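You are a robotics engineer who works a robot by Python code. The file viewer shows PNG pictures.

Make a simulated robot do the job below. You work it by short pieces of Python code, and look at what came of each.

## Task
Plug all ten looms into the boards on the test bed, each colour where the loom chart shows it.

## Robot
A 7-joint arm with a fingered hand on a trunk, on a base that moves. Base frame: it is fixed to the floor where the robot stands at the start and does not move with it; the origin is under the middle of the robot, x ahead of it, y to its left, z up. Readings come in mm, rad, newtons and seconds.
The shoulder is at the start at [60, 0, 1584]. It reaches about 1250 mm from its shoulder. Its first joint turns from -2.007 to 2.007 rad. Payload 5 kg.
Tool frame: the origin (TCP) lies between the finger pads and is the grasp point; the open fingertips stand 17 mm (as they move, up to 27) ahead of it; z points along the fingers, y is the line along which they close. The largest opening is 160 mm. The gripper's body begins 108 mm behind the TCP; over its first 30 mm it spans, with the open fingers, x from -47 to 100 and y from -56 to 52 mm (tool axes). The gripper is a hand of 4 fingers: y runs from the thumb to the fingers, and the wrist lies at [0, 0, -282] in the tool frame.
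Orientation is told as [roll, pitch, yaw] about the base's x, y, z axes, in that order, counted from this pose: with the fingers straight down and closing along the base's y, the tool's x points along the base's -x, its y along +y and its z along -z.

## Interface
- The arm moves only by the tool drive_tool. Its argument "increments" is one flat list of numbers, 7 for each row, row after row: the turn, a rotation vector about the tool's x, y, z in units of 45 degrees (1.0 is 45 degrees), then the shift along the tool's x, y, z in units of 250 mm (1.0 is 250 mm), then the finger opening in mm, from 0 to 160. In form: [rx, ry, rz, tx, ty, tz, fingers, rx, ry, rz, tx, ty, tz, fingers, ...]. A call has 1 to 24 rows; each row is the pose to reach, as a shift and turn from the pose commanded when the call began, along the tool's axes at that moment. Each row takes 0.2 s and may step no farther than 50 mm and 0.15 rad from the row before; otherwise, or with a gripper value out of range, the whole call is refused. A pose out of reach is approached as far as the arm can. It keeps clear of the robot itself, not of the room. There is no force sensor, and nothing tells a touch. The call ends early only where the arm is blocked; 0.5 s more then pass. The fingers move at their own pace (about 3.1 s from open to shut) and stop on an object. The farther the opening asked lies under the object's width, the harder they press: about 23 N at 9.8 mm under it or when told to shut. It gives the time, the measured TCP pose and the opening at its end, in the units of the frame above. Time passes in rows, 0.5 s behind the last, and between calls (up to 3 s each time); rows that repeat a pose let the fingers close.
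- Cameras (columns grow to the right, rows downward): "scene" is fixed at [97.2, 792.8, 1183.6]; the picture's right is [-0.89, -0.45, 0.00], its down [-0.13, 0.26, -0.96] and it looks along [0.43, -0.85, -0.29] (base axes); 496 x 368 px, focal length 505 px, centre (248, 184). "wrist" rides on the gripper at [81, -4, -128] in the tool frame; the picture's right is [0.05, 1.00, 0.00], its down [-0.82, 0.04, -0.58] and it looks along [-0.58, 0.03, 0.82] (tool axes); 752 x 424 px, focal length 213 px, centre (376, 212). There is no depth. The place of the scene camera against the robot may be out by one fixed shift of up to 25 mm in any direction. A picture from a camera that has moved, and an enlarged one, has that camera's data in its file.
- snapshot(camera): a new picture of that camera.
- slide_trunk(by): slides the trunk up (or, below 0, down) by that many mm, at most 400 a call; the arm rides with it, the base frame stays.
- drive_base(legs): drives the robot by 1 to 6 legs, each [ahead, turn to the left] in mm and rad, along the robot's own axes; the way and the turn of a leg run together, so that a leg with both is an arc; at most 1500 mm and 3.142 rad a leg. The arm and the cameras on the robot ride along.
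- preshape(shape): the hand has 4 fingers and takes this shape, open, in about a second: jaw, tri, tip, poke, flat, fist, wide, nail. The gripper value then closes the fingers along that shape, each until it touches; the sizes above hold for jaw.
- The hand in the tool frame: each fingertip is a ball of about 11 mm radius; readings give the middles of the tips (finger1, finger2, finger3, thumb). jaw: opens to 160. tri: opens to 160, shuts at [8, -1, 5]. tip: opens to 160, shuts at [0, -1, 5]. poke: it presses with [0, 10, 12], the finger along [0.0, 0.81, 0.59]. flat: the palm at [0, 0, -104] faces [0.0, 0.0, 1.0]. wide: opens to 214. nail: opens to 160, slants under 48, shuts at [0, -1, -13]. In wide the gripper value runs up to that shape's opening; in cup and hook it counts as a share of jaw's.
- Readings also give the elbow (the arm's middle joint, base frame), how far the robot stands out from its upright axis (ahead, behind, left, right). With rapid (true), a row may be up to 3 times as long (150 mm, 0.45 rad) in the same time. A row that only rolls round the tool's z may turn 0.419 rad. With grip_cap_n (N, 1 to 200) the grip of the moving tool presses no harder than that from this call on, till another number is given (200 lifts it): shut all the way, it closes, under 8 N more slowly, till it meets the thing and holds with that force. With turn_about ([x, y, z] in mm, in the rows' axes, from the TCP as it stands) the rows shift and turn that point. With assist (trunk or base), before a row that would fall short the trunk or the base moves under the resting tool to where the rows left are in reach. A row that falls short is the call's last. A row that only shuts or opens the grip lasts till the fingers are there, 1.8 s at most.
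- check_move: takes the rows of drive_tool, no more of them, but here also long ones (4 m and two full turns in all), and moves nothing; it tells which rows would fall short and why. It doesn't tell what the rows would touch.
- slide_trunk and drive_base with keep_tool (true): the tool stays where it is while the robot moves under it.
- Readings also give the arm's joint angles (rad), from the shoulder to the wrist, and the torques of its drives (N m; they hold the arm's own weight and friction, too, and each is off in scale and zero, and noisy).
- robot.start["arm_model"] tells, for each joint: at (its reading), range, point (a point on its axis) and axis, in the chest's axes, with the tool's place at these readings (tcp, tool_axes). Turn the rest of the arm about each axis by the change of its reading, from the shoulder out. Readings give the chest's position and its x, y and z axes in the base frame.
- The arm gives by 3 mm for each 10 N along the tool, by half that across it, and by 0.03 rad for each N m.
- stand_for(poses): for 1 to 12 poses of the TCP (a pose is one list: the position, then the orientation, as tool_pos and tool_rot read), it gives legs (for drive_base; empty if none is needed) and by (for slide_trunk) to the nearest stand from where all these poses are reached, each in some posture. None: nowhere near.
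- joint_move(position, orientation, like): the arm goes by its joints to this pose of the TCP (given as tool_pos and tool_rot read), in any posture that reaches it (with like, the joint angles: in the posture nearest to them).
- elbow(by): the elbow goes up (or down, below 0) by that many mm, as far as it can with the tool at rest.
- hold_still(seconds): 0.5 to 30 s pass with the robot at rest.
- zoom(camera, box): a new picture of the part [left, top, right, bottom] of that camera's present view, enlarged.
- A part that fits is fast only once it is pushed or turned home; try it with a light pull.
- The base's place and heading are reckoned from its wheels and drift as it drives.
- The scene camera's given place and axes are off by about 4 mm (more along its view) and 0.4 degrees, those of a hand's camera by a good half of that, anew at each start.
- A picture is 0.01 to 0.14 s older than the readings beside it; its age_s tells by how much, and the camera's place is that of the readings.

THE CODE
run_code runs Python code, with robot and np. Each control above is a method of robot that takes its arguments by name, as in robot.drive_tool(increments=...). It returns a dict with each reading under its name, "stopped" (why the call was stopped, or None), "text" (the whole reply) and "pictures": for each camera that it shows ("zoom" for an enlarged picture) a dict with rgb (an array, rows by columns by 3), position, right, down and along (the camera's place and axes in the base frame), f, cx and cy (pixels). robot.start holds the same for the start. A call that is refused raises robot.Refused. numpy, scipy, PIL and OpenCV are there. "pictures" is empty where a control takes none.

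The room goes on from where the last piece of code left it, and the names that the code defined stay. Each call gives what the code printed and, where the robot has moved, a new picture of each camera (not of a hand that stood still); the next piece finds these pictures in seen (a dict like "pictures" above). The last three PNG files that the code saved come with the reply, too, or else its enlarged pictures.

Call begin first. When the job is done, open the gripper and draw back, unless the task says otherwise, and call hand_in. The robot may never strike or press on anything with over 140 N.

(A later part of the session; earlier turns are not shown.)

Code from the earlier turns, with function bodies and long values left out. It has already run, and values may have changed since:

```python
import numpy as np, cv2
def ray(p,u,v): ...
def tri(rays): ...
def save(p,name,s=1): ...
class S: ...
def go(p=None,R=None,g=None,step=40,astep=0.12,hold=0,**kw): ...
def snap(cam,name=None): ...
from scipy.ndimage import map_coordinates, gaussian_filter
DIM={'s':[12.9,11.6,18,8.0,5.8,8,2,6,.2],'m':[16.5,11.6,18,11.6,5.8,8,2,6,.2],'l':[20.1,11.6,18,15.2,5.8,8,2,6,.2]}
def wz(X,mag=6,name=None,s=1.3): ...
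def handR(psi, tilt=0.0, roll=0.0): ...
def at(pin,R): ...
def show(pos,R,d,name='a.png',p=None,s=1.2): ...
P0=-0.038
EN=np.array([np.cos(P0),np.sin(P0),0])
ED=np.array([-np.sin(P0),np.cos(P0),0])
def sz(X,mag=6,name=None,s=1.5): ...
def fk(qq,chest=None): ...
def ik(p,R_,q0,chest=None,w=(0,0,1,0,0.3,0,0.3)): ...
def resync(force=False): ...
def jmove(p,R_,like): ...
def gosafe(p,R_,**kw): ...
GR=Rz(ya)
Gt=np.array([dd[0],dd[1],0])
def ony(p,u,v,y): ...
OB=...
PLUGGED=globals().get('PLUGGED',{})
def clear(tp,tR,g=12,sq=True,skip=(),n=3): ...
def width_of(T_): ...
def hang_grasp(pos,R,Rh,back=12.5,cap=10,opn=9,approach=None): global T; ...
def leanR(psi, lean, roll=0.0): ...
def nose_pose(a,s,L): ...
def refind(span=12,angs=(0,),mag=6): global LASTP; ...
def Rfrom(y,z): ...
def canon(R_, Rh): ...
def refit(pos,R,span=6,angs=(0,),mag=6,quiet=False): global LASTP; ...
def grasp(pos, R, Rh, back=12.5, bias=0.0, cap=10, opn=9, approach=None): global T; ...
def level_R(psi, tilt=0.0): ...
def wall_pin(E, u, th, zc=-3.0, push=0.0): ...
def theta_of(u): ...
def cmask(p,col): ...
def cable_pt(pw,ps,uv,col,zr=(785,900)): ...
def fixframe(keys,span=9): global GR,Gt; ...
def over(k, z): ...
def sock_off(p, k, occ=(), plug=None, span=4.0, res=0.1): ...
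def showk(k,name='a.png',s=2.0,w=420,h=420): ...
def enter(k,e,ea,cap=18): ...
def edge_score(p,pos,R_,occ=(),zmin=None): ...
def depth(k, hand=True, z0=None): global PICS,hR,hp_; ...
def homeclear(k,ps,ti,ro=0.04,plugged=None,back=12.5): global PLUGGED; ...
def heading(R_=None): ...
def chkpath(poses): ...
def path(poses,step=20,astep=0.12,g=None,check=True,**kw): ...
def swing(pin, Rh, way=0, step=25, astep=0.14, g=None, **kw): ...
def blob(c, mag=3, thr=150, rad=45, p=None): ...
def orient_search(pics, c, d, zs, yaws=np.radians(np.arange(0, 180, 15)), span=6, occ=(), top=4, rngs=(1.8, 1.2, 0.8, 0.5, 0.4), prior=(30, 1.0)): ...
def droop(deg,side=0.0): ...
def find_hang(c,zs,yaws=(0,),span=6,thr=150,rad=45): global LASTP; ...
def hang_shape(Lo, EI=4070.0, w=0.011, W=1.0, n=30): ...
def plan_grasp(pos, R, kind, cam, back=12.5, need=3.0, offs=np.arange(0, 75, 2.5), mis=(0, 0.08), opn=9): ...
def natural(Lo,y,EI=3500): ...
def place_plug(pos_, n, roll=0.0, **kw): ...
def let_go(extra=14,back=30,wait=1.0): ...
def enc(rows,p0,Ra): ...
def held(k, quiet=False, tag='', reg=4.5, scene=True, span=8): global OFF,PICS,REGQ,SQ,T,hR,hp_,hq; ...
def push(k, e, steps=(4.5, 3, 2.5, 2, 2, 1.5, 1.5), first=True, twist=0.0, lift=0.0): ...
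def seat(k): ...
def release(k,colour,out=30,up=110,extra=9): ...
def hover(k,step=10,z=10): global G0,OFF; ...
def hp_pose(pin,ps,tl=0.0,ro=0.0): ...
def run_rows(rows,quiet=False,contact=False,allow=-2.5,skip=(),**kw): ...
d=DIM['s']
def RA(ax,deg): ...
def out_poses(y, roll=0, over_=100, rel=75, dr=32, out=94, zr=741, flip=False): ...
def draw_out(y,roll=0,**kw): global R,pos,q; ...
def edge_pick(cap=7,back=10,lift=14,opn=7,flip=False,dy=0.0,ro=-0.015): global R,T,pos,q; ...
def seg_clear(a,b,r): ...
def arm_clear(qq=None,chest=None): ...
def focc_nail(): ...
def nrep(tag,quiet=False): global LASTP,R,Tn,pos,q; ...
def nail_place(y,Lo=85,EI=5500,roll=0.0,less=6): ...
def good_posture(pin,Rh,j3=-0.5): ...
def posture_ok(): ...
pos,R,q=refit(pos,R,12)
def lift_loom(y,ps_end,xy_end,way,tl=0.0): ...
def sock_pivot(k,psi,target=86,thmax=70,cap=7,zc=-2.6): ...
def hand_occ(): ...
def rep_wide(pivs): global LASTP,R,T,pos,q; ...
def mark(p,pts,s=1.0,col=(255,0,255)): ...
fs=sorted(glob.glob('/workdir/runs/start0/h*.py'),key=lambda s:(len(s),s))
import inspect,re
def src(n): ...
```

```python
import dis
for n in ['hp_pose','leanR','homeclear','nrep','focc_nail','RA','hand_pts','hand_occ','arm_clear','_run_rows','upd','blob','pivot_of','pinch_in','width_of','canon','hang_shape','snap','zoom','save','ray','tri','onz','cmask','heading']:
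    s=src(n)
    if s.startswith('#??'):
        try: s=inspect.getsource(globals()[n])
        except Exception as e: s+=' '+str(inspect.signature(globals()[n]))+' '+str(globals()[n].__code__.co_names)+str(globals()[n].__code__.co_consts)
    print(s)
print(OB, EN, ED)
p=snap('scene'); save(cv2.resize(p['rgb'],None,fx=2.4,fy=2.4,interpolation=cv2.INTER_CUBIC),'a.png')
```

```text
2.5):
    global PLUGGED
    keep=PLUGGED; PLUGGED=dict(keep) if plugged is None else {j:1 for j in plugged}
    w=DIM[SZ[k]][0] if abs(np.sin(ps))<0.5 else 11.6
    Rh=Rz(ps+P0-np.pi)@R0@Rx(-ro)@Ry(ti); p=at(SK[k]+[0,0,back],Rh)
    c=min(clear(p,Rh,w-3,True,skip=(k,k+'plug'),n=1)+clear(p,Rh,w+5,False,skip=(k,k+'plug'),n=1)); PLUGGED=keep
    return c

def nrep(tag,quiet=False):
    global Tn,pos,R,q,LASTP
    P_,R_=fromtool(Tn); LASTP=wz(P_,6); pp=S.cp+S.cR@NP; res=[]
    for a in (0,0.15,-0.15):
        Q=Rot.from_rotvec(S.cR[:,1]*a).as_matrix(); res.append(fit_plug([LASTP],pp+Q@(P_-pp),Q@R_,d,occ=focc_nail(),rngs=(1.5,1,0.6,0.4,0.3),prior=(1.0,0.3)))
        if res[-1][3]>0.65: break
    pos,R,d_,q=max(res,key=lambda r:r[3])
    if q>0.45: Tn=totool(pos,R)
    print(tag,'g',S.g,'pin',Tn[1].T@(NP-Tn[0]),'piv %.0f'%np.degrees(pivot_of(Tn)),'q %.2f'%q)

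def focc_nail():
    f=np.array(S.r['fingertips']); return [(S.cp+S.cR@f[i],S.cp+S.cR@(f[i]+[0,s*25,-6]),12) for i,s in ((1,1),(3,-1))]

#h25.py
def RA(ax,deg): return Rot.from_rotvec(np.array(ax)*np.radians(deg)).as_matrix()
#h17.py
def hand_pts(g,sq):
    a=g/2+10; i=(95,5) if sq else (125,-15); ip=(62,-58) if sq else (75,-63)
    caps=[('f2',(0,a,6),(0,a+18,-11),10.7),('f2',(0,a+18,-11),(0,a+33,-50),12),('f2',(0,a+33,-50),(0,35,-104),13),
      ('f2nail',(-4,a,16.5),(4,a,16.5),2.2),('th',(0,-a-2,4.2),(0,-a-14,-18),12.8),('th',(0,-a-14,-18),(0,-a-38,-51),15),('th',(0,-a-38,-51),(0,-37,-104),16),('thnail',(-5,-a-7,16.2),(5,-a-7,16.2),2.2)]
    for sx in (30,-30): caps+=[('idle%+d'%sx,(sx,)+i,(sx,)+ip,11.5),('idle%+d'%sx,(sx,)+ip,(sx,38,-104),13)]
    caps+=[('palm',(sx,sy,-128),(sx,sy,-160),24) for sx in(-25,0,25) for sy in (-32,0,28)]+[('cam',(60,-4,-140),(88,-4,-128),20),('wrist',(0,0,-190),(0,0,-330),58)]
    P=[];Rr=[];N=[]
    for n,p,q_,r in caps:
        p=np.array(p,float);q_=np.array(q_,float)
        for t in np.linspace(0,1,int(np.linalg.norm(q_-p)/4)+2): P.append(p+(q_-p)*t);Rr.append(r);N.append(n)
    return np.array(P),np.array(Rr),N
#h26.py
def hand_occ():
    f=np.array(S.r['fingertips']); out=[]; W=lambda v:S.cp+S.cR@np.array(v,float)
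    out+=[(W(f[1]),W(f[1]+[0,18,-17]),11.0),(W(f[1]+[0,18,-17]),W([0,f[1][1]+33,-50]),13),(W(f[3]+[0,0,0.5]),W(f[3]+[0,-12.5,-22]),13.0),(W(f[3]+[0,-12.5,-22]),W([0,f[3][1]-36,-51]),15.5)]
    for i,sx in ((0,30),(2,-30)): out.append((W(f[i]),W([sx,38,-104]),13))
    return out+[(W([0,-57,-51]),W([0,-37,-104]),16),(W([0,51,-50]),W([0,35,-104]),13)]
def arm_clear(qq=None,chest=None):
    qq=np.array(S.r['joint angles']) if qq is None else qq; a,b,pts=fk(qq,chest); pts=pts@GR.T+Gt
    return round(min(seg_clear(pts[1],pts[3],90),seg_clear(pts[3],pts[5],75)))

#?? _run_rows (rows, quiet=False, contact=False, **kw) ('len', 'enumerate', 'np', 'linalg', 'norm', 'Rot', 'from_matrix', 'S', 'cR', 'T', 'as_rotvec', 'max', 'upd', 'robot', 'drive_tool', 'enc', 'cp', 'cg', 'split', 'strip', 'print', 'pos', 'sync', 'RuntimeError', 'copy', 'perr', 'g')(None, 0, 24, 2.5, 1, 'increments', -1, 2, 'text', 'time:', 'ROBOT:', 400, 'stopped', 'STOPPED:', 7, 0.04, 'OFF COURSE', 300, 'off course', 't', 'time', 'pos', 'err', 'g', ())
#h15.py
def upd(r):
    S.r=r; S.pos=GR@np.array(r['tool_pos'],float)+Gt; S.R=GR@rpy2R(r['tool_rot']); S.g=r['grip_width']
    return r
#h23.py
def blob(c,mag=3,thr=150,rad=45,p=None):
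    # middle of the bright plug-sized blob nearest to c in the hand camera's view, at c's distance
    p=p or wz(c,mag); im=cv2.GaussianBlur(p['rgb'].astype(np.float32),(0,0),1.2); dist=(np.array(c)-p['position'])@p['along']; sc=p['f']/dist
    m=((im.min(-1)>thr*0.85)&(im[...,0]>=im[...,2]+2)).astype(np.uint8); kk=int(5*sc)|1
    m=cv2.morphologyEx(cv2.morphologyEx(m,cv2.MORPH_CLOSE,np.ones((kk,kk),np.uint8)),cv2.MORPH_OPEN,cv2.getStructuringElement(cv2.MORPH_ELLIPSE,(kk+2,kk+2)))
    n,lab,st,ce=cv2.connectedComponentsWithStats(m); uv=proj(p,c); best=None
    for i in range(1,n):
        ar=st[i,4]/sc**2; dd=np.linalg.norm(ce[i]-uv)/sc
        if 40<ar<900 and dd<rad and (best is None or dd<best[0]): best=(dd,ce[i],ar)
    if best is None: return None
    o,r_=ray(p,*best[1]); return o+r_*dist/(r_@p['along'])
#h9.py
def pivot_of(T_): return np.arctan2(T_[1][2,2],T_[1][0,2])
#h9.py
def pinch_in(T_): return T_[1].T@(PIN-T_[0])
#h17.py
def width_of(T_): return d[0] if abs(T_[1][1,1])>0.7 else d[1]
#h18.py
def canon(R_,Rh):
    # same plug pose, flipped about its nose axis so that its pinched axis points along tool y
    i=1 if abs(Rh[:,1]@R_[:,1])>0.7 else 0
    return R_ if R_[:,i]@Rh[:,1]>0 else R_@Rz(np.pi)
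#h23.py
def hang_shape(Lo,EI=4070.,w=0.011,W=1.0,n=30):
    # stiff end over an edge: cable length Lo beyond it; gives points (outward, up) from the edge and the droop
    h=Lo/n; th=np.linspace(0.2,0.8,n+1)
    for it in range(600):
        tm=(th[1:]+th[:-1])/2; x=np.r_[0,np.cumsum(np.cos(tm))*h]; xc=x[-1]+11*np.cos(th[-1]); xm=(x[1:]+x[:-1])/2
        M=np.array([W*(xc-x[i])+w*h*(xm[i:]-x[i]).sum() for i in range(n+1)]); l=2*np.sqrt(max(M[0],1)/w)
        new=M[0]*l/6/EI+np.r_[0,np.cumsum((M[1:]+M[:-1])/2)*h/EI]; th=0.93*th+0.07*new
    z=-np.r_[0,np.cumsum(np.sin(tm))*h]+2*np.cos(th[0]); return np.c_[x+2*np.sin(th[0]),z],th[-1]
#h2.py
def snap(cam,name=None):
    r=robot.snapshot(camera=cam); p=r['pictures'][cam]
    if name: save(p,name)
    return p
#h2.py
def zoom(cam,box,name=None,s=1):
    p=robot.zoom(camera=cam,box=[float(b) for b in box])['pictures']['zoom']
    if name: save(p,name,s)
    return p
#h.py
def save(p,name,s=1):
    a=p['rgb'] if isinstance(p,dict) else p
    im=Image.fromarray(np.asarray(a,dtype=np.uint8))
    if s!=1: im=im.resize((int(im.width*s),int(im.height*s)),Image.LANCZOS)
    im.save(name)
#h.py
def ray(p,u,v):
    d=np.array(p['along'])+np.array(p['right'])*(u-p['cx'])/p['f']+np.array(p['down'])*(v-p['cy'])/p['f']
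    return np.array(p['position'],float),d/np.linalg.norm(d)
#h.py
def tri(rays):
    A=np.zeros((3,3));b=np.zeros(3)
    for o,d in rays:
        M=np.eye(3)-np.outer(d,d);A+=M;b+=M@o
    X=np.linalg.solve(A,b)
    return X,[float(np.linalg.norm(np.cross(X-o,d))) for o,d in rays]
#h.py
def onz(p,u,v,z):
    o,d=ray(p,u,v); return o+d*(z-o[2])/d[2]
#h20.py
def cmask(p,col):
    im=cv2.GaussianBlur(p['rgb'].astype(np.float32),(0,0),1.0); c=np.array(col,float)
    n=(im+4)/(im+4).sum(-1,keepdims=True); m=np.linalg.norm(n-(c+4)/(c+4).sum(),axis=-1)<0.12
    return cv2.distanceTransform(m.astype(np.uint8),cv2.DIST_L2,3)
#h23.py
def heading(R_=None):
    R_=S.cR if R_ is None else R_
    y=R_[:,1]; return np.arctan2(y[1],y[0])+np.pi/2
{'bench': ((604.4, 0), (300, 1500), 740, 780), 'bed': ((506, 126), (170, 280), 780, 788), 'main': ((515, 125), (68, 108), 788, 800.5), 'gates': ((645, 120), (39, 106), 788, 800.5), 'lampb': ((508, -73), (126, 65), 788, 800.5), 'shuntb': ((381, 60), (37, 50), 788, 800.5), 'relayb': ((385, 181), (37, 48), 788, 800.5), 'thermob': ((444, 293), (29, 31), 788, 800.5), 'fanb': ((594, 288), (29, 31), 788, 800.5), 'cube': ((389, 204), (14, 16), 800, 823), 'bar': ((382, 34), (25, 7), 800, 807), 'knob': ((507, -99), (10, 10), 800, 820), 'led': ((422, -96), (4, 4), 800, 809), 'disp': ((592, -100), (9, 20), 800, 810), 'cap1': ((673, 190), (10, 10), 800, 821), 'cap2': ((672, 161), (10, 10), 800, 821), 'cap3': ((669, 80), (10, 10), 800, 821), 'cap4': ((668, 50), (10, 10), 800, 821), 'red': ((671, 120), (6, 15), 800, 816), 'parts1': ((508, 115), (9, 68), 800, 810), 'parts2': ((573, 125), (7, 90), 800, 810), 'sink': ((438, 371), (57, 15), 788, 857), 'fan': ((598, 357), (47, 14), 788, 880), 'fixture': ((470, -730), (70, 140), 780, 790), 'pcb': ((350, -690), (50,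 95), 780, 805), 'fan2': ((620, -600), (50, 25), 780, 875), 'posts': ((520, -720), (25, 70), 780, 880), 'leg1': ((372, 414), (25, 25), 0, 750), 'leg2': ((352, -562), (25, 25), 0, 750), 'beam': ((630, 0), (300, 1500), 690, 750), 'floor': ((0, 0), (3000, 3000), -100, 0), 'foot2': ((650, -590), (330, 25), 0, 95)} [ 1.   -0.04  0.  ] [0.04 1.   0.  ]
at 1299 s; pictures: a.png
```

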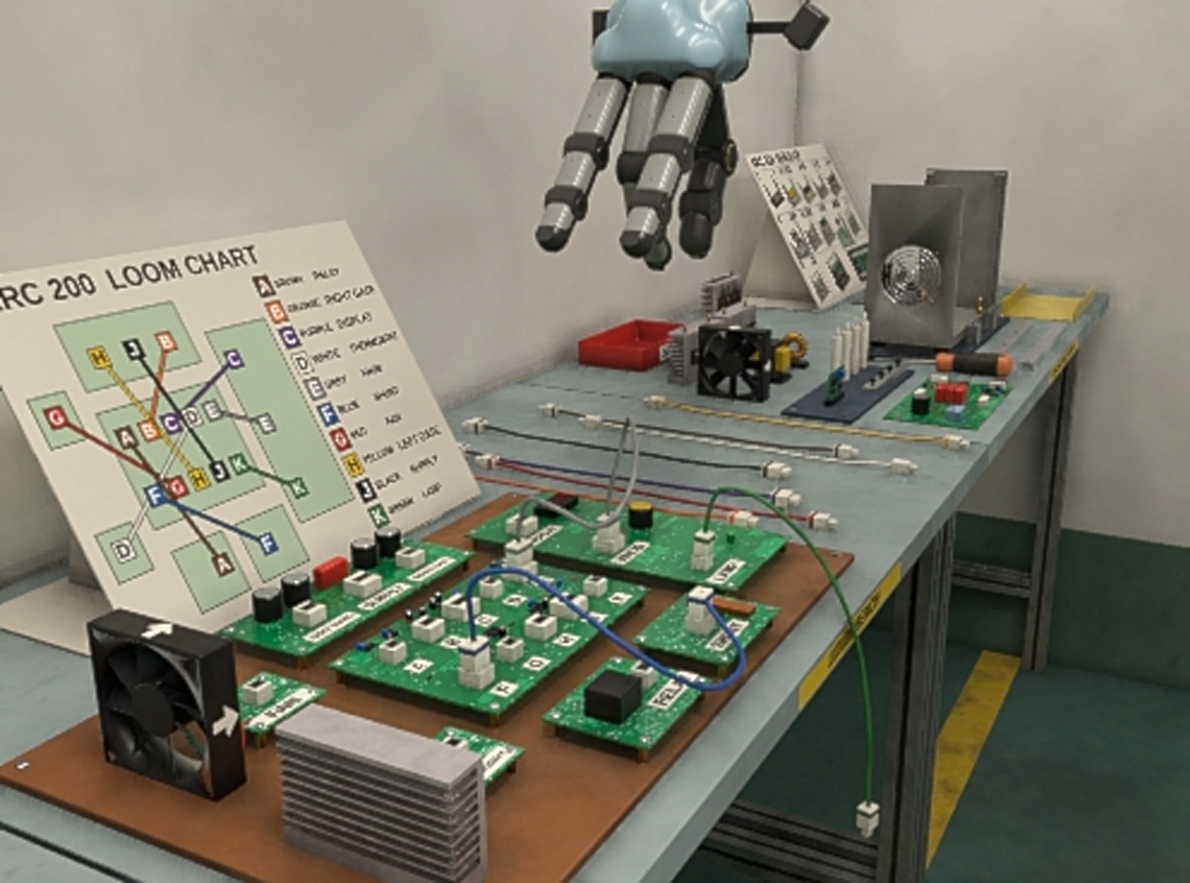

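```python
a=sz([505,20,880],3,'a.png',2.0); b=wz([505,20,870],2,'b.png',1.5)
print(S.cp,S.r['joint angles'],S.r['chest'] if 'chest' in S.r else list(S.r.keys()))
import inspect
print(src('leanR'),src('hp_pose'))
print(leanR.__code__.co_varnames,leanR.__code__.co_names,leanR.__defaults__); dis.dis(leanR); dis.dis(hp_pose)
```

```text
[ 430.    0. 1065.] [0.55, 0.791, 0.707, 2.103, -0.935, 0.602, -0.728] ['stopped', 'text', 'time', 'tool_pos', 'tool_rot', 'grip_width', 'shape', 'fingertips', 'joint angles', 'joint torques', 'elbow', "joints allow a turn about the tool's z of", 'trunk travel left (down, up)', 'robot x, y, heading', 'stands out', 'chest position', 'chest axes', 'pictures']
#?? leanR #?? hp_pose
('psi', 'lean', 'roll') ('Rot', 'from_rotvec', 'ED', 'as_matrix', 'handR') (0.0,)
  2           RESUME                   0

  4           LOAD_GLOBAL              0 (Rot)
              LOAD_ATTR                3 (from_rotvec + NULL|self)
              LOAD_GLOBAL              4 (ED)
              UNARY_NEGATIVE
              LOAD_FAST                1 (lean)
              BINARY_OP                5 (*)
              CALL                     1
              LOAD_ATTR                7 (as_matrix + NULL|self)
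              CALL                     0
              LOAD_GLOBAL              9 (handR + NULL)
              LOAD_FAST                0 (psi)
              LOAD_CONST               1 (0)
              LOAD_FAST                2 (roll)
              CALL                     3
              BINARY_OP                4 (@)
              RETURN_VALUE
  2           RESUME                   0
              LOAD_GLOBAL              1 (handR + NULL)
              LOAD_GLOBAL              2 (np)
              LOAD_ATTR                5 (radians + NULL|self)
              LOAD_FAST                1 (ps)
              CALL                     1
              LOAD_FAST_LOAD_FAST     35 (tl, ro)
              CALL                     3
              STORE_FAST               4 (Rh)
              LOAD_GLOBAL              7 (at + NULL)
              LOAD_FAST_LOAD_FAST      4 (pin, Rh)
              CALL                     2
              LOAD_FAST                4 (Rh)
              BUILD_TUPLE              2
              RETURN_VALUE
at 1299 s; pictures: a.png, b.png
```

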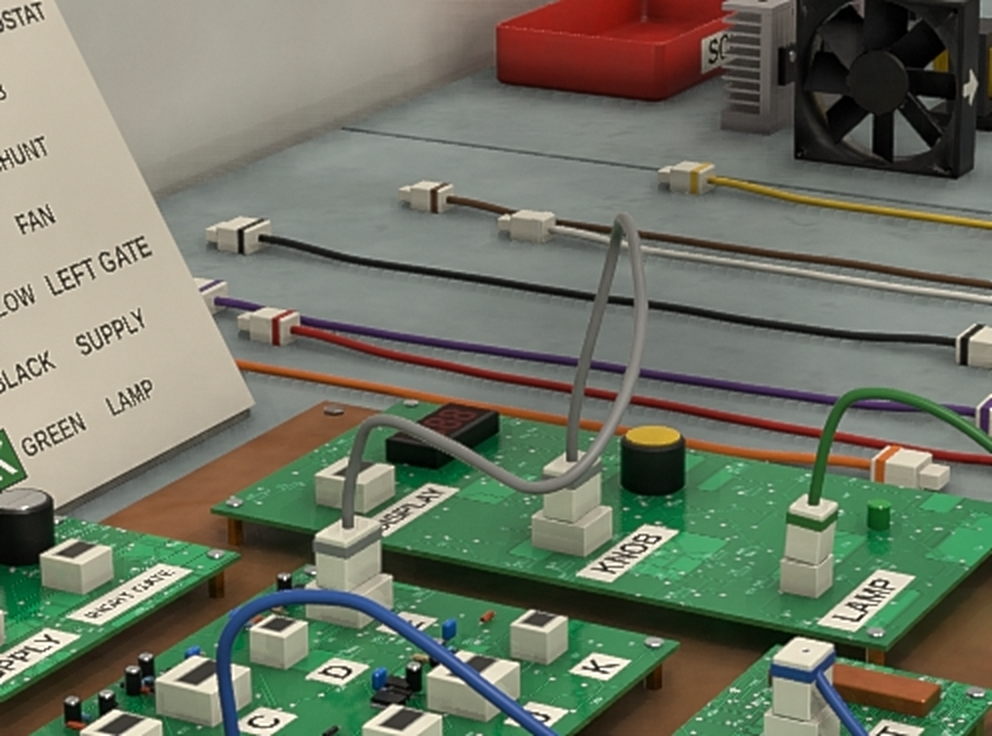

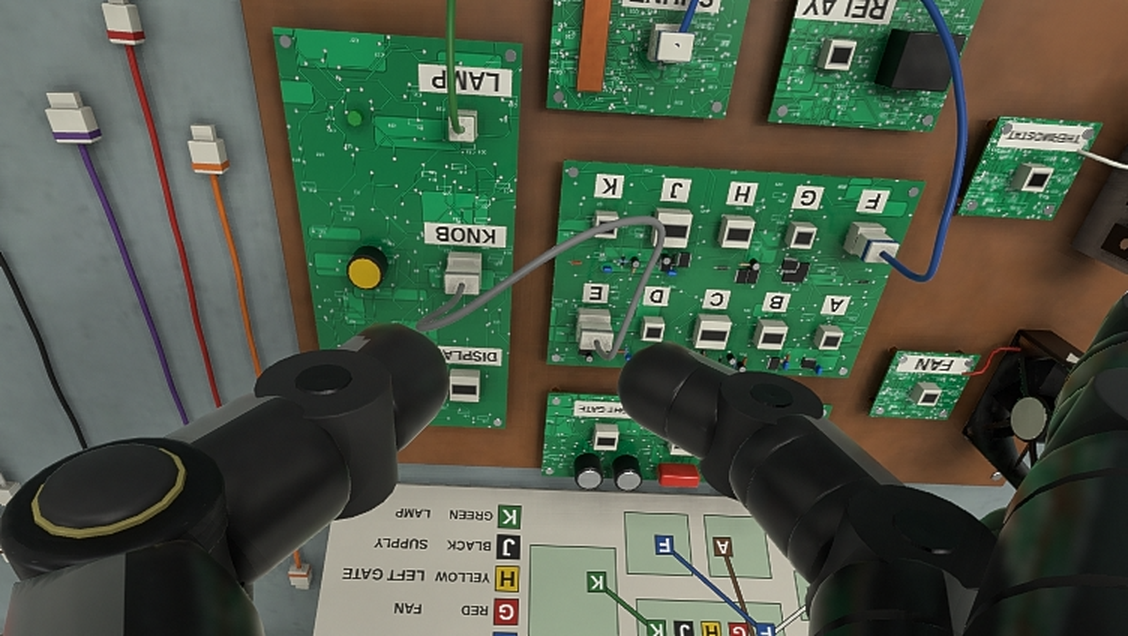

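```python
code='''
from scipy.interpolate import splprep,splev
def dens(pl,n=160):
    pl=np.array(pl,float); t,u=splprep(pl.T,s=0,k=min(3,len(pl)-1)); q=np.array(splev(np.linspace(0,1,600),t)).T
    s=np.r_[0,np.cumsum(np.linalg.norm(np.diff(q,axis=0),axis=1))]; ss=np.linspace(0,s[-1],n); return np.stack([np.interp(ss,s,q[:,i]) for i in range(q.shape[1])],1)
def curve3(pa,la,sa,pb,lb,sb,n=24):
    A=dens(la)/sa;B=dens(lb)/sb; ra=np.array([ray(pa,*x)[1] for x in A]); rb=np.array([ray(pb,*x)[1] for x in B]); o=np.array(pb['position'])-pa['position']
    cr=np.cross(ra[:,None],rb[None]); D=np.abs(cr@o)/np.linalg.norm(cr,axis=-1); N=len(A); C=np.full((N,N),1e9); C[0,0]=D[0,0]; bk={}
    for i in range(N):
        for j in range(N):
            if i or j:
                c=[(C[i-a_,j-b_]+w,(i-a_,j-b_)) for a_,b_,w in ((1,1,0),(1,0,0.3),(0,1,0.3)) if i>=a_ and j>=b_]; m=min(c); C[i,j]=m[0]+D[i,j]; bk[i,j]=m[1]
    ij=(N-1,N-1); P=[];E=[]
    while True:
        P.append(tri([(np.array(pa['position']),ra[ij[0]]),(np.array(pb['position']),rb[ij[1]])])[0]); E.append(D[ij])
        if ij==(0,0): break
        ij=bk[ij]
    P=gaussian_filter(np.array(P[::-1]),(2,0),mode='nearest'); s=np.r_[0,np.cumsum(np.linalg.norm(np.diff(P,axis=0),axis=1))]; ss=np.linspace(0,s[-1],n)
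    print('length %.0f gap mean %.1f max %.1f'%(s[-1],np.mean(E),np.max(E))); return np.stack([np.interp(ss,s,P[:,i]) for i in range(3)],1)
'''
open('/workdir/runs/start0/h27.py','w').write(code); exec(code); fs.append('/workdir/runs/start0/h27.py')
la=[(349,525),(352,480),(360,435),(380,420),(410,426),(450,450),(500,478),(540,488),(580,472),(615,420),(636,350),(642,300),(634,240),(622,216),(612,250),(595,320),(578,400),(572,458)]
lb=[(597,343),(608,356),(618,350),(635,310),(652,265),(660,235),(648,220),(615,225),(570,245),(520,272),(470,305),(435,323),(418,327),(440,315),(455,300),(462,285)]
CG=curve3(a,la,2.0,b,lb,1.5); print(CG.round(0))
save(a,'a.png')
```

```text
length 350 gap mean 1.0 max 4.9
[[543.  45. 832.]
 [541.  48. 847.]
 [536.  48. 861.]
 [525.  51. 870.]
 [511.  57. 870.]
 [497.  60. 866.]
 [483.  64. 863.]
 [468.  68. 863.]
 [455.  65. 869.]
 [449.  55. 878.]
 [452.  41. 880.]
 [458.  28. 876.]
 [461.  16. 885.]
 [464.   4. 894.]
 [468.  -8. 902.]
 [475. -20. 908.]
 [483. -33. 911.]
 [491. -44. 910.]
 [498. -49. 897.]
 [504. -55. 885.]
 [507. -54. 871.]
 [507. -46. 859.]
 [509. -43. 844.]
 [507. -40. 830.]]
at 1299 s; pictures: a.png
```

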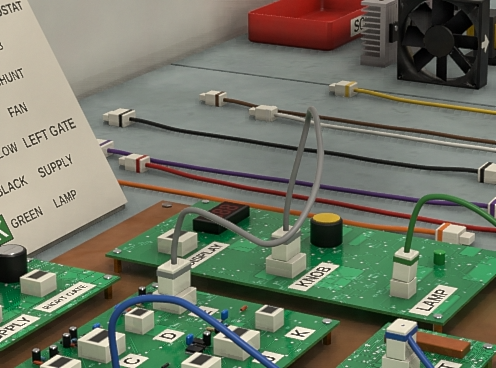

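```python
Rh=handR(np.pi+P0)
print(good_posture([470,30,1040],Rh))
gosafe(at([488,63,905],Rh),Rh,g=36,step=20,quiet=True,hold=1)
a=sz([490,50,880],3,'a.png',1.6); b=wz([485,60,865],2,'b.png',1.2)
```

```text
want [-0.46  0.79 -0.5   2.   -2.4  -0.54  1.03]
joint move None [0.25 0.25 0.92] [-0.515, 0.805, -0.539, 2.002, -2.356, -0.555, 0.993]
resync [0.25 0.25 0.92] [ 1.88 -3.02 -0.3 ]
True
at 1306 s; pictures: scene, wrist, a.png, b.png
```

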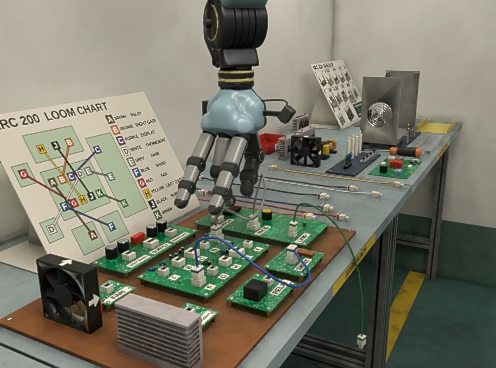

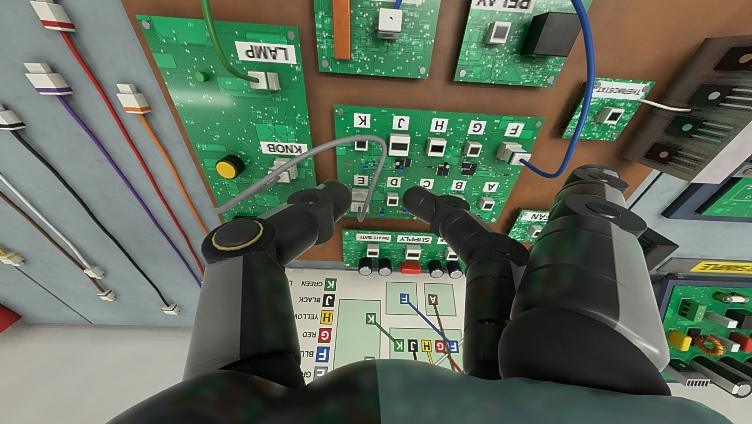

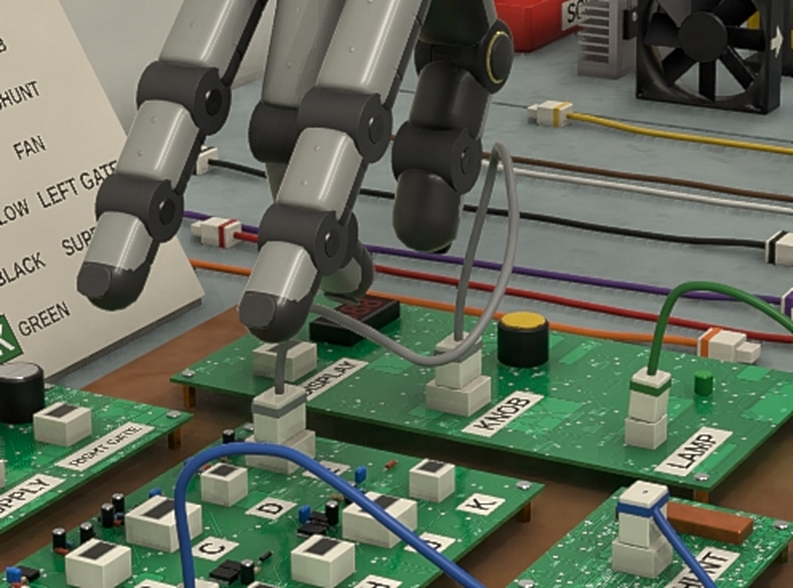

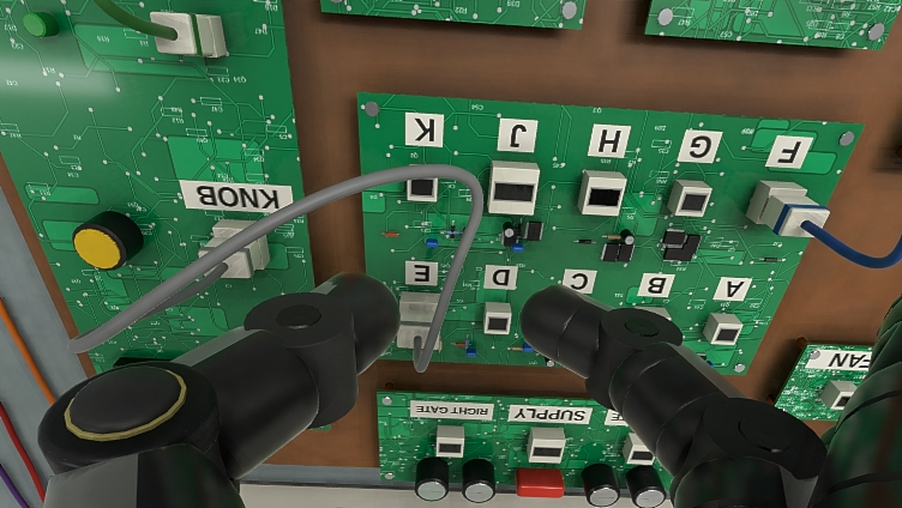

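```python
go(at([488,61,843],Rh),Rh,step=10,quiet=True)
go(g=0,hold=5,grip_cap_n=5,quiet=True); print(S.g)
path([(at([488,58,875],Rh),Rh),(at([485,20,900],Rh),Rh),(at([480,-50,890],Rh),Rh)],step=10)
a=sz([490,-20,880],3,'a.png',1.6); b=wz([485,-20,875],1.5,'b.png',1.2)
```

```text
0.0
at 1315 s; pictures: scene, wrist, a.png, b.png
```

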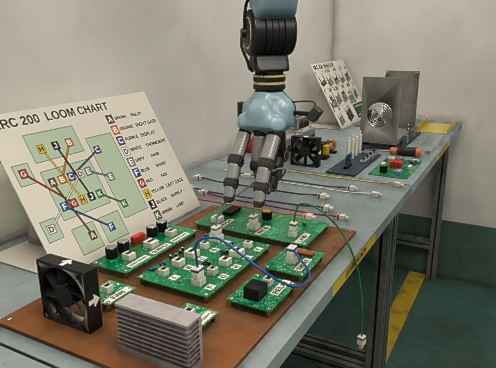

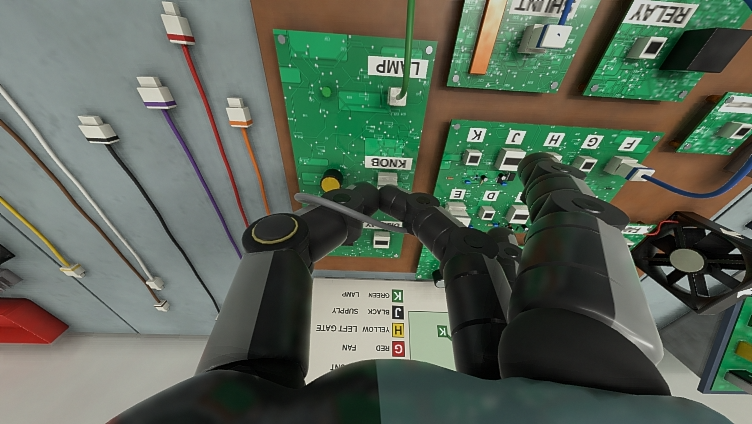

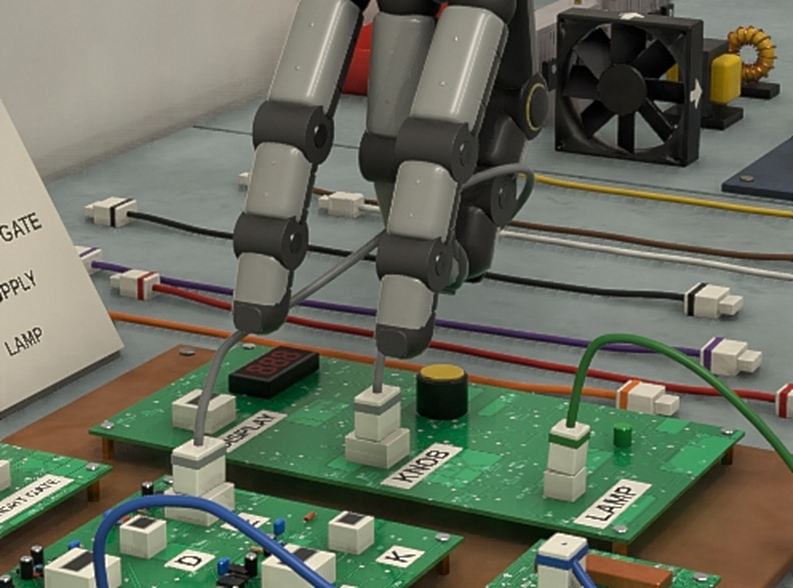

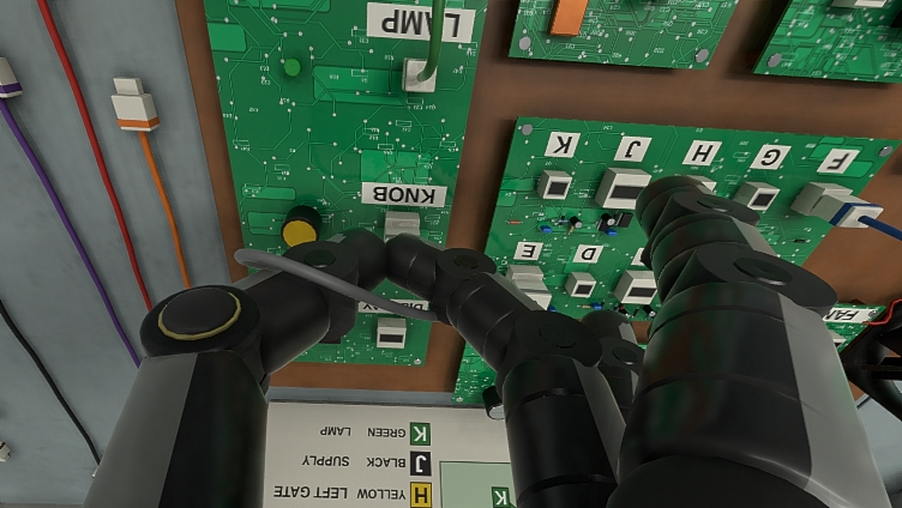

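```python
go(at([482,-72,872],Rh),Rh,step=6,quiet=True,hold=2)
go(g=24,hold=3,quiet=True)
path([(at([482,-58,882],Rh),Rh),(at([482,-45,925],Rh),Rh)],step=7)
a=sz([490,-20,880],3,'a.png',1.6)
path([(at([470,-40,990],Rh),Rh)],step=12)
b=sz([490,-20,880],3,'b.png',1.6)
```

```text
at 1322 s; pictures: scene, wrist, a.png, b.png
```

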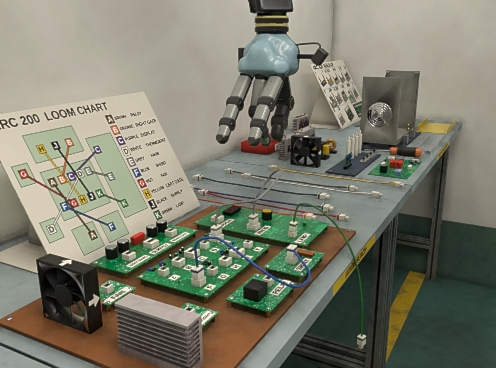

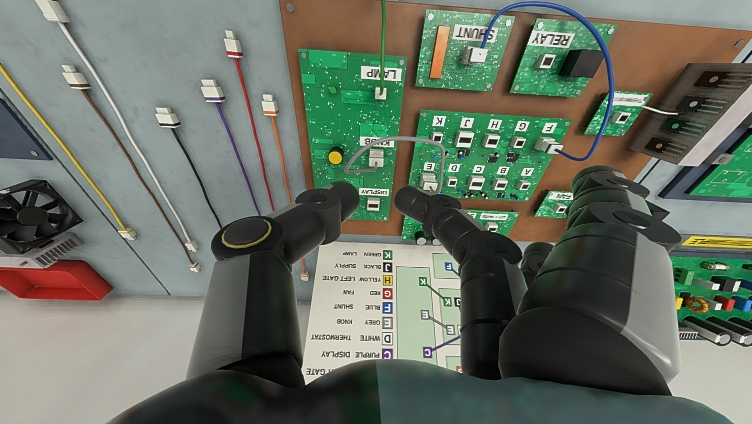

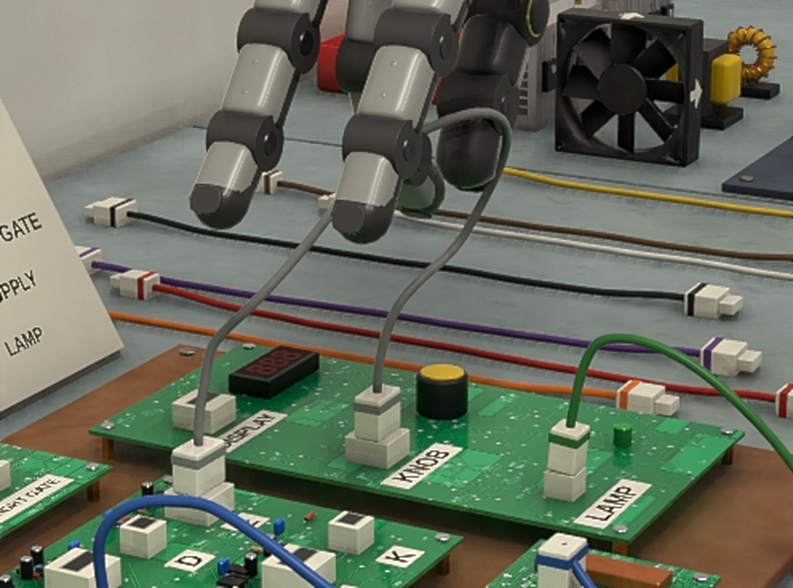

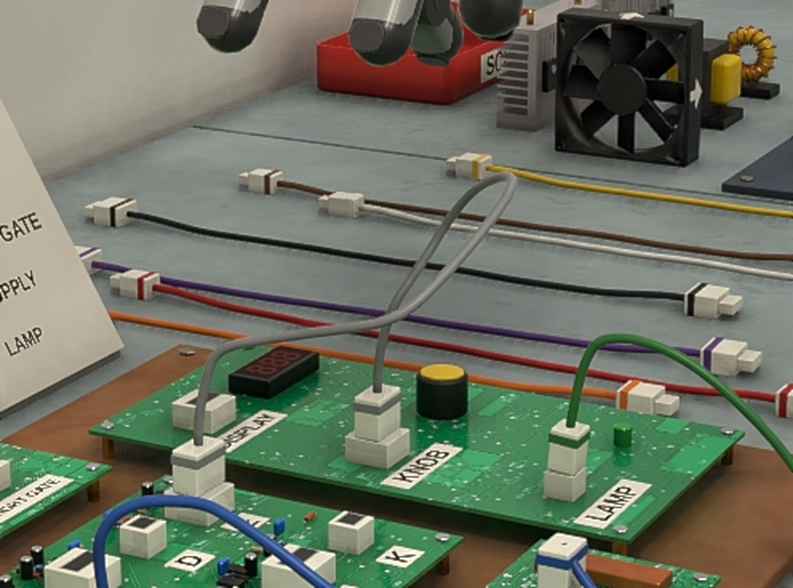

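```python
a=sz([275,-40,595],6,'a.png',1.0)
Rl=leanR(np.pi+P0,np.radians(25)); print(Rl[:,2])
Rl=handR(np.pi+P0,-np.radians(25)); print(Rl[:,2])
print(S.r['chest position'],S.r['trunk travel left (down, up)'],S.r['robot x, y, heading'],S.r['stands out'])
print(chkpath([(at([260,-40,990],Rh),Rh),(at([200,-40,850],Rl),Rl),(at([220,-40,650],Rl),Rl),(at([275,-40,600],Rl),Rl)]))
```

```text
[ 0.42 -0.02 -0.91]
[ 0.42 -0.02 -0.91]
[-179.7, -0.8, 1385.5] [-740.0, 250.0] [-183.7, 1.7, -0.025] [719.0, 310.0, 350.0, 350.0]
would fall short: row 2, 3, 4 (row 2: joint 4 at its end (1 is at the shoulder); short by 105.0 mm and 0.297 rad; another posture of the arm reaches the last pose; with assist the robot looks for a place from which the rows are in reach)
fingertips at the last pose, as now bent (base frame): [[238.0, 86.0, 607.0], [271.0, -17.0, 601.0], [292.0, 84.0, 631.0], [269.0, -64.0, 603.0]]
at 1322 s; pictures: scene, wrist, a.png
```

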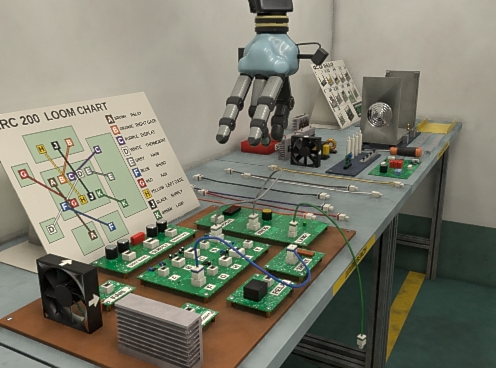

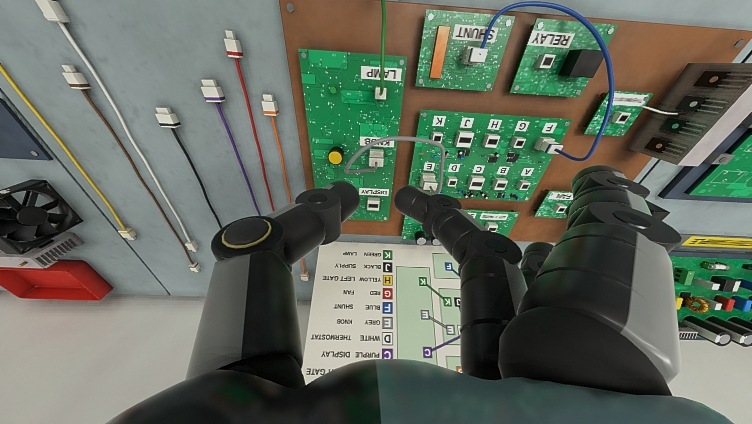

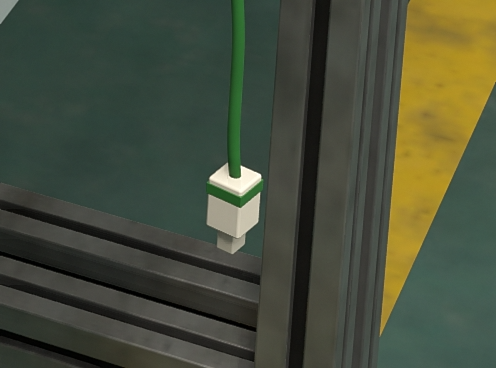

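```python
H=lambda l,ps=np.pi+P0,ro=0:handR(ps,-np.radians(l),ro)
pp=[(at([300,-40,1000],H(-5)),H(-5)),(at([225,-40,930],H(-5)),H(-5)),(at([205,-40,800],H(3)),H(3)),(at([205,-40,700],H(12)),H(12)),(at([235,-40,615],H(22)),H(22))]
t=chkpath(pp+[(at([280,-40,595],H(24)),H(24))]); print(t)
if t.startswith('every'):
    path(pp,step=25,g=22); go(hold=2,quiet=True); print(S.r['joint angles'])
    a=sz([275,-40,595],6); b=wz([275,-40,595],2,'b.png',1.2)
```

```text
every row is in reach
fingertips at the last pose, as now bent (base frame): [[243.0, 86.0, 603.0], [276.0, -17.0, 596.0], [298.0, 85.0, 626.0], [274.0, -64.0, 598.0]]
OFF COURSE [-20.05   0.71  54.45] [0.   0.12 0.  ] time: 1329.3
tool_pos: [209.7, -38.1, 676.7]
tool_rot: [0.0, -0.255, -0.025]
grip_width: 21.8
shape: tip
fingertips: [[30.4, 123.1, -14.6], [0.1, 21.2, 6.2], [-29.9, 124.8, -15.2], [-0.2, -24.2, 3.6]]
joint angles: [1.117, 1.855, 0.527, 2.22, -2.848, 1.07, 0.12]
joint torques: [1.08, -27.48, 9.38, 1
Traceback (most recent call last):
  File "code231", line 5, in <module>
    path(pp,step=25,g=22); go(hold=2,quiet=True); print(S.r['joint angles'])
    ~~~~^^^^^^^^^^^^^^^^^
RuntimeError: off course
at 1329 s; pictures: scene, wrist
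```

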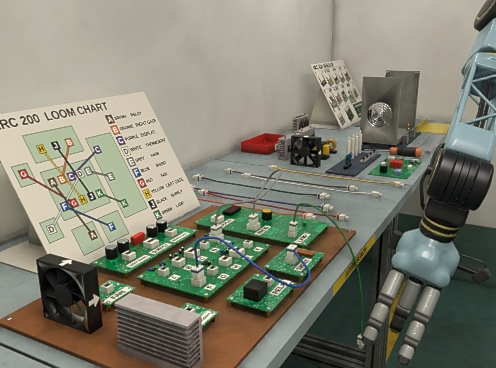

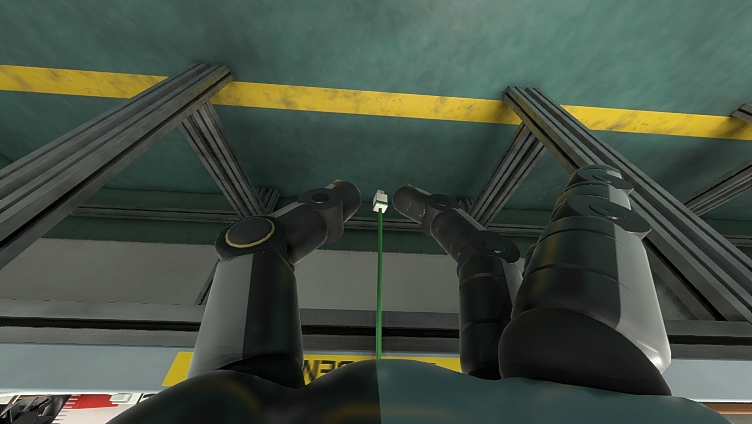

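```python
print(S.r['text']); print(S.cp,S.pos); print([ (j['range']) for j in robot.start['arm_model']['joints']] if 'joints' in robot.start['arm_model'] else robot.start['arm_model'])
```

```text
time: 1329.3
tool_pos: [209.7, -38.1, 676.7]
tool_rot: [0.0, -0.255, -0.025]
grip_width: 21.8
shape: tip
fingertips: [[30.4, 123.1, -14.6], [0.1, 21.2, 6.2], [-29.9, 124.8, -15.2], [-0.2, -24.2, 3.6]]
joint angles: [1.117, 1.855, 0.527, 2.22, -2.848, 1.07, 0.12]
joint torques: [1.08, -27.48, 9.38, 10.91, -1.05, -0.28, 0.69]
elbow: [95.3, -420.5, 1205.6]
out of reach, approached as far as the arm can: row 1 (row 1: the arm would meet the robot's body; short by 14.0 mm and 0.035 rad)
joints allow a turn about the tool's z of: [0.0, -3.142]
trunk travel left (down, up): [-740.0, 250.0]
robot x, y, heading: [-183.6, 1.7, -0.025]
stands out: [429.0, 310.0, 350.0, 500.0]
chest position: [-178.4, 1.3, 1382.8]
chest axes: [[0.9997, -0.0227, -0.0005], [0.0227, 0.9997, -0.0002], [0.0005, 0.0002, 1.0]]
[233.13 -39.93 619.64] [213.08 -39.22 674.09]
{'at': [1.6736, 1.18421, 0.53407, 1.57499, -0.90111, 0.6456, -2.23542], 'range': [[-1.95477, 1.95477], [-0.31416, 2.70526], [-2.56563, 2.56563], [0.03491, 2.56563], [-2.86234, 2.86234], [-2.00713, 2.00713], [-3.00197, 3.00197]], 'point': [[60.0, 0.4, -99.9], [60.0, 0.4, 0.1], [45.8, -137.6, 56.6], [33.0, -475.7, 153.9], [98.8, -570.3, 52.3], [247.1, -686.7, -197.9], [247.1, -686.7, -267.9]], 'axis': [[0.0, -0.0003, -1.0], [0.9947, -0.1026, 0.0], [-0.0951, -0.9212, 0.3772], [0.8759, 0.1027, 0.4715], [0.4735, -0.3714, -0.7987], [0.6167, 0.7872, -0.0004], [-0.0002, -0.0004, -1.0]], 'slides': [False, False, False, False, False, False, False], 'tcp': [247.1, -686.8, -479.7], 'tool_axes': [[-1.0, -0.0001, 0.0002], [-0.0001, 1.0, -0.0004], [-0.0002,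 -0.0004, -1.0]]}
at 1329 s; pictures: none, as the robot has not moved
```

```python
print(src('ik')); print(src('fk'))
resync(True)
for pin,l in (([210,-40,670],14),([280,-40,595],24)):
  for j3 in (-1.0,-0.5,0,0.5):
    for j5,j6,j7 in ((-1,-0.6,0),(0,0.5,0),(-2.5,0.5,0),(2,0.5,0),(1,-0.5,0)):
        qq,e=ik(GR.T@(at(pin,H(l))-Gt),GR.T@H(l),np.array([0,1.3,j3,2.1,j5,j6,j7]),w=(0,0,5,0,0.05,0,0.02))
        if e<0.2: print(pin,qq,fk(qq)[2][3].round())
```

```text
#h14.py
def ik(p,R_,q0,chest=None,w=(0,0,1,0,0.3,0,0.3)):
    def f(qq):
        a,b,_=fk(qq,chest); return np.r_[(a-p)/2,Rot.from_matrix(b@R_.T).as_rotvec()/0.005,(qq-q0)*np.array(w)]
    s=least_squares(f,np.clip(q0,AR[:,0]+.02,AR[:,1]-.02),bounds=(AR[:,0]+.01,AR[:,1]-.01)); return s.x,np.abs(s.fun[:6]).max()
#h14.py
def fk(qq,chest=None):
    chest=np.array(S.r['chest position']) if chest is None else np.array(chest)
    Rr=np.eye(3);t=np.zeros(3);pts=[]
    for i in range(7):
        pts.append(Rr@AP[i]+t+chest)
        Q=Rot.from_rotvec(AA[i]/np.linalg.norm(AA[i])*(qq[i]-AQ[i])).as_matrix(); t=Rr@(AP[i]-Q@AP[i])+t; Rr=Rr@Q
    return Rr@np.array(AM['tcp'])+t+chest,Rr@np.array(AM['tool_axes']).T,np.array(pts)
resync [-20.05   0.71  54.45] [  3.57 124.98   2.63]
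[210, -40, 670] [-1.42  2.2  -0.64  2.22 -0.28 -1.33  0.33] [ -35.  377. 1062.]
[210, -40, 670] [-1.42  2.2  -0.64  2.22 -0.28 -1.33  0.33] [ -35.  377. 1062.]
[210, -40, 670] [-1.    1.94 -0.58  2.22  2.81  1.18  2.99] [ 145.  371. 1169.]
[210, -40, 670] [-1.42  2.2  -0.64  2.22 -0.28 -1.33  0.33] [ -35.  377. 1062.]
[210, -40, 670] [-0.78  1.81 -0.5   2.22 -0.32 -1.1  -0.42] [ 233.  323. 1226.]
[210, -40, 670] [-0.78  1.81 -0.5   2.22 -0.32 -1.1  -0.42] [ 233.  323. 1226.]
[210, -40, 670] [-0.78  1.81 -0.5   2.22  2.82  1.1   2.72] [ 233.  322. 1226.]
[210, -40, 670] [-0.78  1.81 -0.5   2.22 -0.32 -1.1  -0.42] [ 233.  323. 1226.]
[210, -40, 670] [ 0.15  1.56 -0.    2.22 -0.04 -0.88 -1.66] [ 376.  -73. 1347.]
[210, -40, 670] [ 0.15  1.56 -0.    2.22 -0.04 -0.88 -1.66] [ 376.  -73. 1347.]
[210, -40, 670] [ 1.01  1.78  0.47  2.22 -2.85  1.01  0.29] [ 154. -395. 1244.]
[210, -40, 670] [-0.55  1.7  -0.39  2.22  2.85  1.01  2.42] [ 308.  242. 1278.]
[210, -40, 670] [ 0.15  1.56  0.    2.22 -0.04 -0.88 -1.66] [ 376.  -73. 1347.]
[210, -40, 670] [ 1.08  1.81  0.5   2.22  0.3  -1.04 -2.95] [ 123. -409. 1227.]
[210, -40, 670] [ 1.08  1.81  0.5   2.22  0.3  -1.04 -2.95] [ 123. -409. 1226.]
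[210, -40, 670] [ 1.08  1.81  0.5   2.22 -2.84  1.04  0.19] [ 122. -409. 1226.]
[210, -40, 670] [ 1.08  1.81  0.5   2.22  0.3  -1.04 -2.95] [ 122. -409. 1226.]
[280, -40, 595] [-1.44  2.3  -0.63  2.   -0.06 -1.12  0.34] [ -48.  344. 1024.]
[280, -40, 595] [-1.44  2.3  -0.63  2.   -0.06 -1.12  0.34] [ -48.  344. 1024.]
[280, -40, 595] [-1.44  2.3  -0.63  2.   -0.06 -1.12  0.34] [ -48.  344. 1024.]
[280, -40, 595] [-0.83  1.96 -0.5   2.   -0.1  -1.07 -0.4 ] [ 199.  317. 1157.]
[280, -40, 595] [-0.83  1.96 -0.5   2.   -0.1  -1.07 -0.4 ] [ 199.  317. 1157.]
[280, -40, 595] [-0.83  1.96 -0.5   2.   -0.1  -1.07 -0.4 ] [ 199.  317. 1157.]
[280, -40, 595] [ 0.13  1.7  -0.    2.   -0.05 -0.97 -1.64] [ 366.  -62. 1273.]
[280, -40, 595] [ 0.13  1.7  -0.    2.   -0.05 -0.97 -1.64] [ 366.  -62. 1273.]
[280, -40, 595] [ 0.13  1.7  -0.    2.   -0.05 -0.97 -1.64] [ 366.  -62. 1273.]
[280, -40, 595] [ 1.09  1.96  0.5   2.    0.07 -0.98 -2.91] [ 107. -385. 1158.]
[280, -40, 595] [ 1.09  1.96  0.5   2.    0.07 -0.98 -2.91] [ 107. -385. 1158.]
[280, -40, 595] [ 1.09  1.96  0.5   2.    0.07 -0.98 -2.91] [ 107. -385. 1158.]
at 1329 s; pictures: none, as the robot has not moved
```

```python
path([(at([205,-40,800],H(3)),H(3)),(at([235,-40,930],H(-5)),H(-5)),(at([400,-40,1040],H(0)),H(0))],step=25); print(S.r['joint angles'])
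pin=[420,-40,1020]
qq,e=ik(GR.T@(at(pin,H(18))-Gt),GR.T@H(18),np.array([-0.6,1.2,-0.5,2.2,-0.8,-0.7,0]),w=(0,0,5,0,0.05,0,0.02)); print(qq,e)
jmove(at(pin,H(18)),H(18),qq); resync(True)
pp=[(at([320,-40,930],H(16)),H(16)),(at([250,-40,870],H(12)),H(12)),(at([228,-40,780],H(14)),H(14)),(at([215,-40,700],H(18)),H(18)),(at([240,-40,615],H(24)),H(24))]
print(chkpath(pp))
```

```text
[0.977, 1.192, 1.187, 2.189, -1.454, 1.047, -0.461]
[-0.37  0.76 -0.5   2.33 -1.   -0.37 -0.47] 6.252871829654838e-06
joint move None [0.66 0.19 0.34] [-0.377, 0.75, -0.478, 2.327, -1.005, -0.358, -0.478]
resync [0.66 0.19 0.34] [2.   4.14 1.61]
every row is in reach
fingertips at the last pose, as now bent (base frame): [[207.0, 87.0, 622.0], [239.0, -17.0, 616.0], [261.0, 86.0, 647.0], [237.0, -62.0, 618.0]]
at 1340 s; pictures: scene, wrist
```

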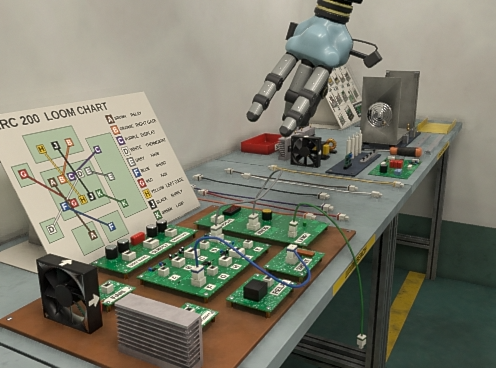

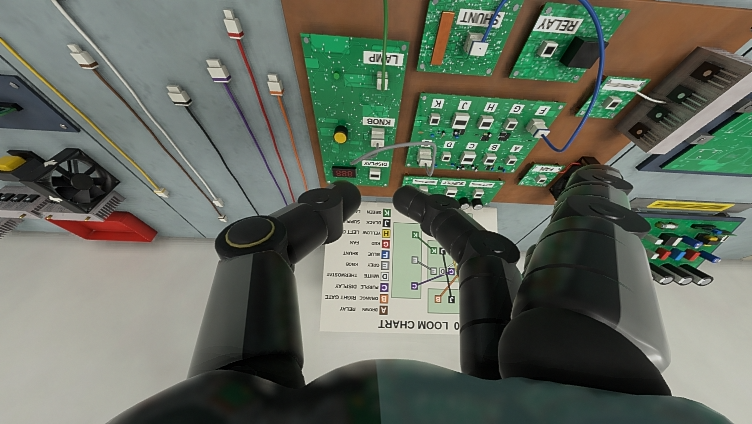

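```python
for x in pp: path([x],step=25); print(S.r['joint angles'])
go(hold=2,quiet=True)
ps_=sz([275,-40,595],6); pw=wz([278,-40,595],3)
Xw=blob([278,-40,595],3,p=pw); Xs=blob([278,-40,595],thr=130,rad=60,p=ps_); print(Xw,Xs)
X,e=tri([(pw['position'],(Xw-pw['position'])/np.linalg.norm(Xw-pw['position'])),(ps_['position'],(Xs-ps_['position'])/np.linalg.norm(Xs-ps_['position']))]); print(X,e)
pos,R,q=find_hang(X,[droop(90),droop(85)],(-40,-20,0,20,40,70,90,110)); show(pos,R,d)
```

```text
[-0.499, 1.026, -0.56, 2.464, -0.66, -0.688, -0.712]
[-0.508, 1.208, -0.51, 2.499, -0.559, -0.82, -0.757]
[-0.515, 1.452, -0.426, 2.403, -0.37, -0.965, -0.803]
[-0.529, 1.637, -0.365, 2.302, -0.211, -1.079, -0.833]
[-0.536, 1.801, -0.321, 2.101, -0.063, -1.11, -0.864]
[287.19 -33.28 610.45] [273.92 -46.54 608.41]
[271.46 -33.62 617.82] [0.7592004082100503, 0.7592004082100745]
Traceback (most recent call last):
  File "code235", line 6, in <module>
    pos,R,q=find_hang(X,[droop(90),droop(85)],(-40,-20,0,20,40,70,90,110)); show(pos,R,d)
            ~~~~~~~~~^^^^^^^^^^^^^^^^^^^^^^^^^^^^^^^^^^^^^^^^^^^^^^^^^^^^^
AssertionError: no blob
at 1348 s; pictures: scene, wrist, 1728_zoom.png, 1729_zoom.png, 1730_zoom.png
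```

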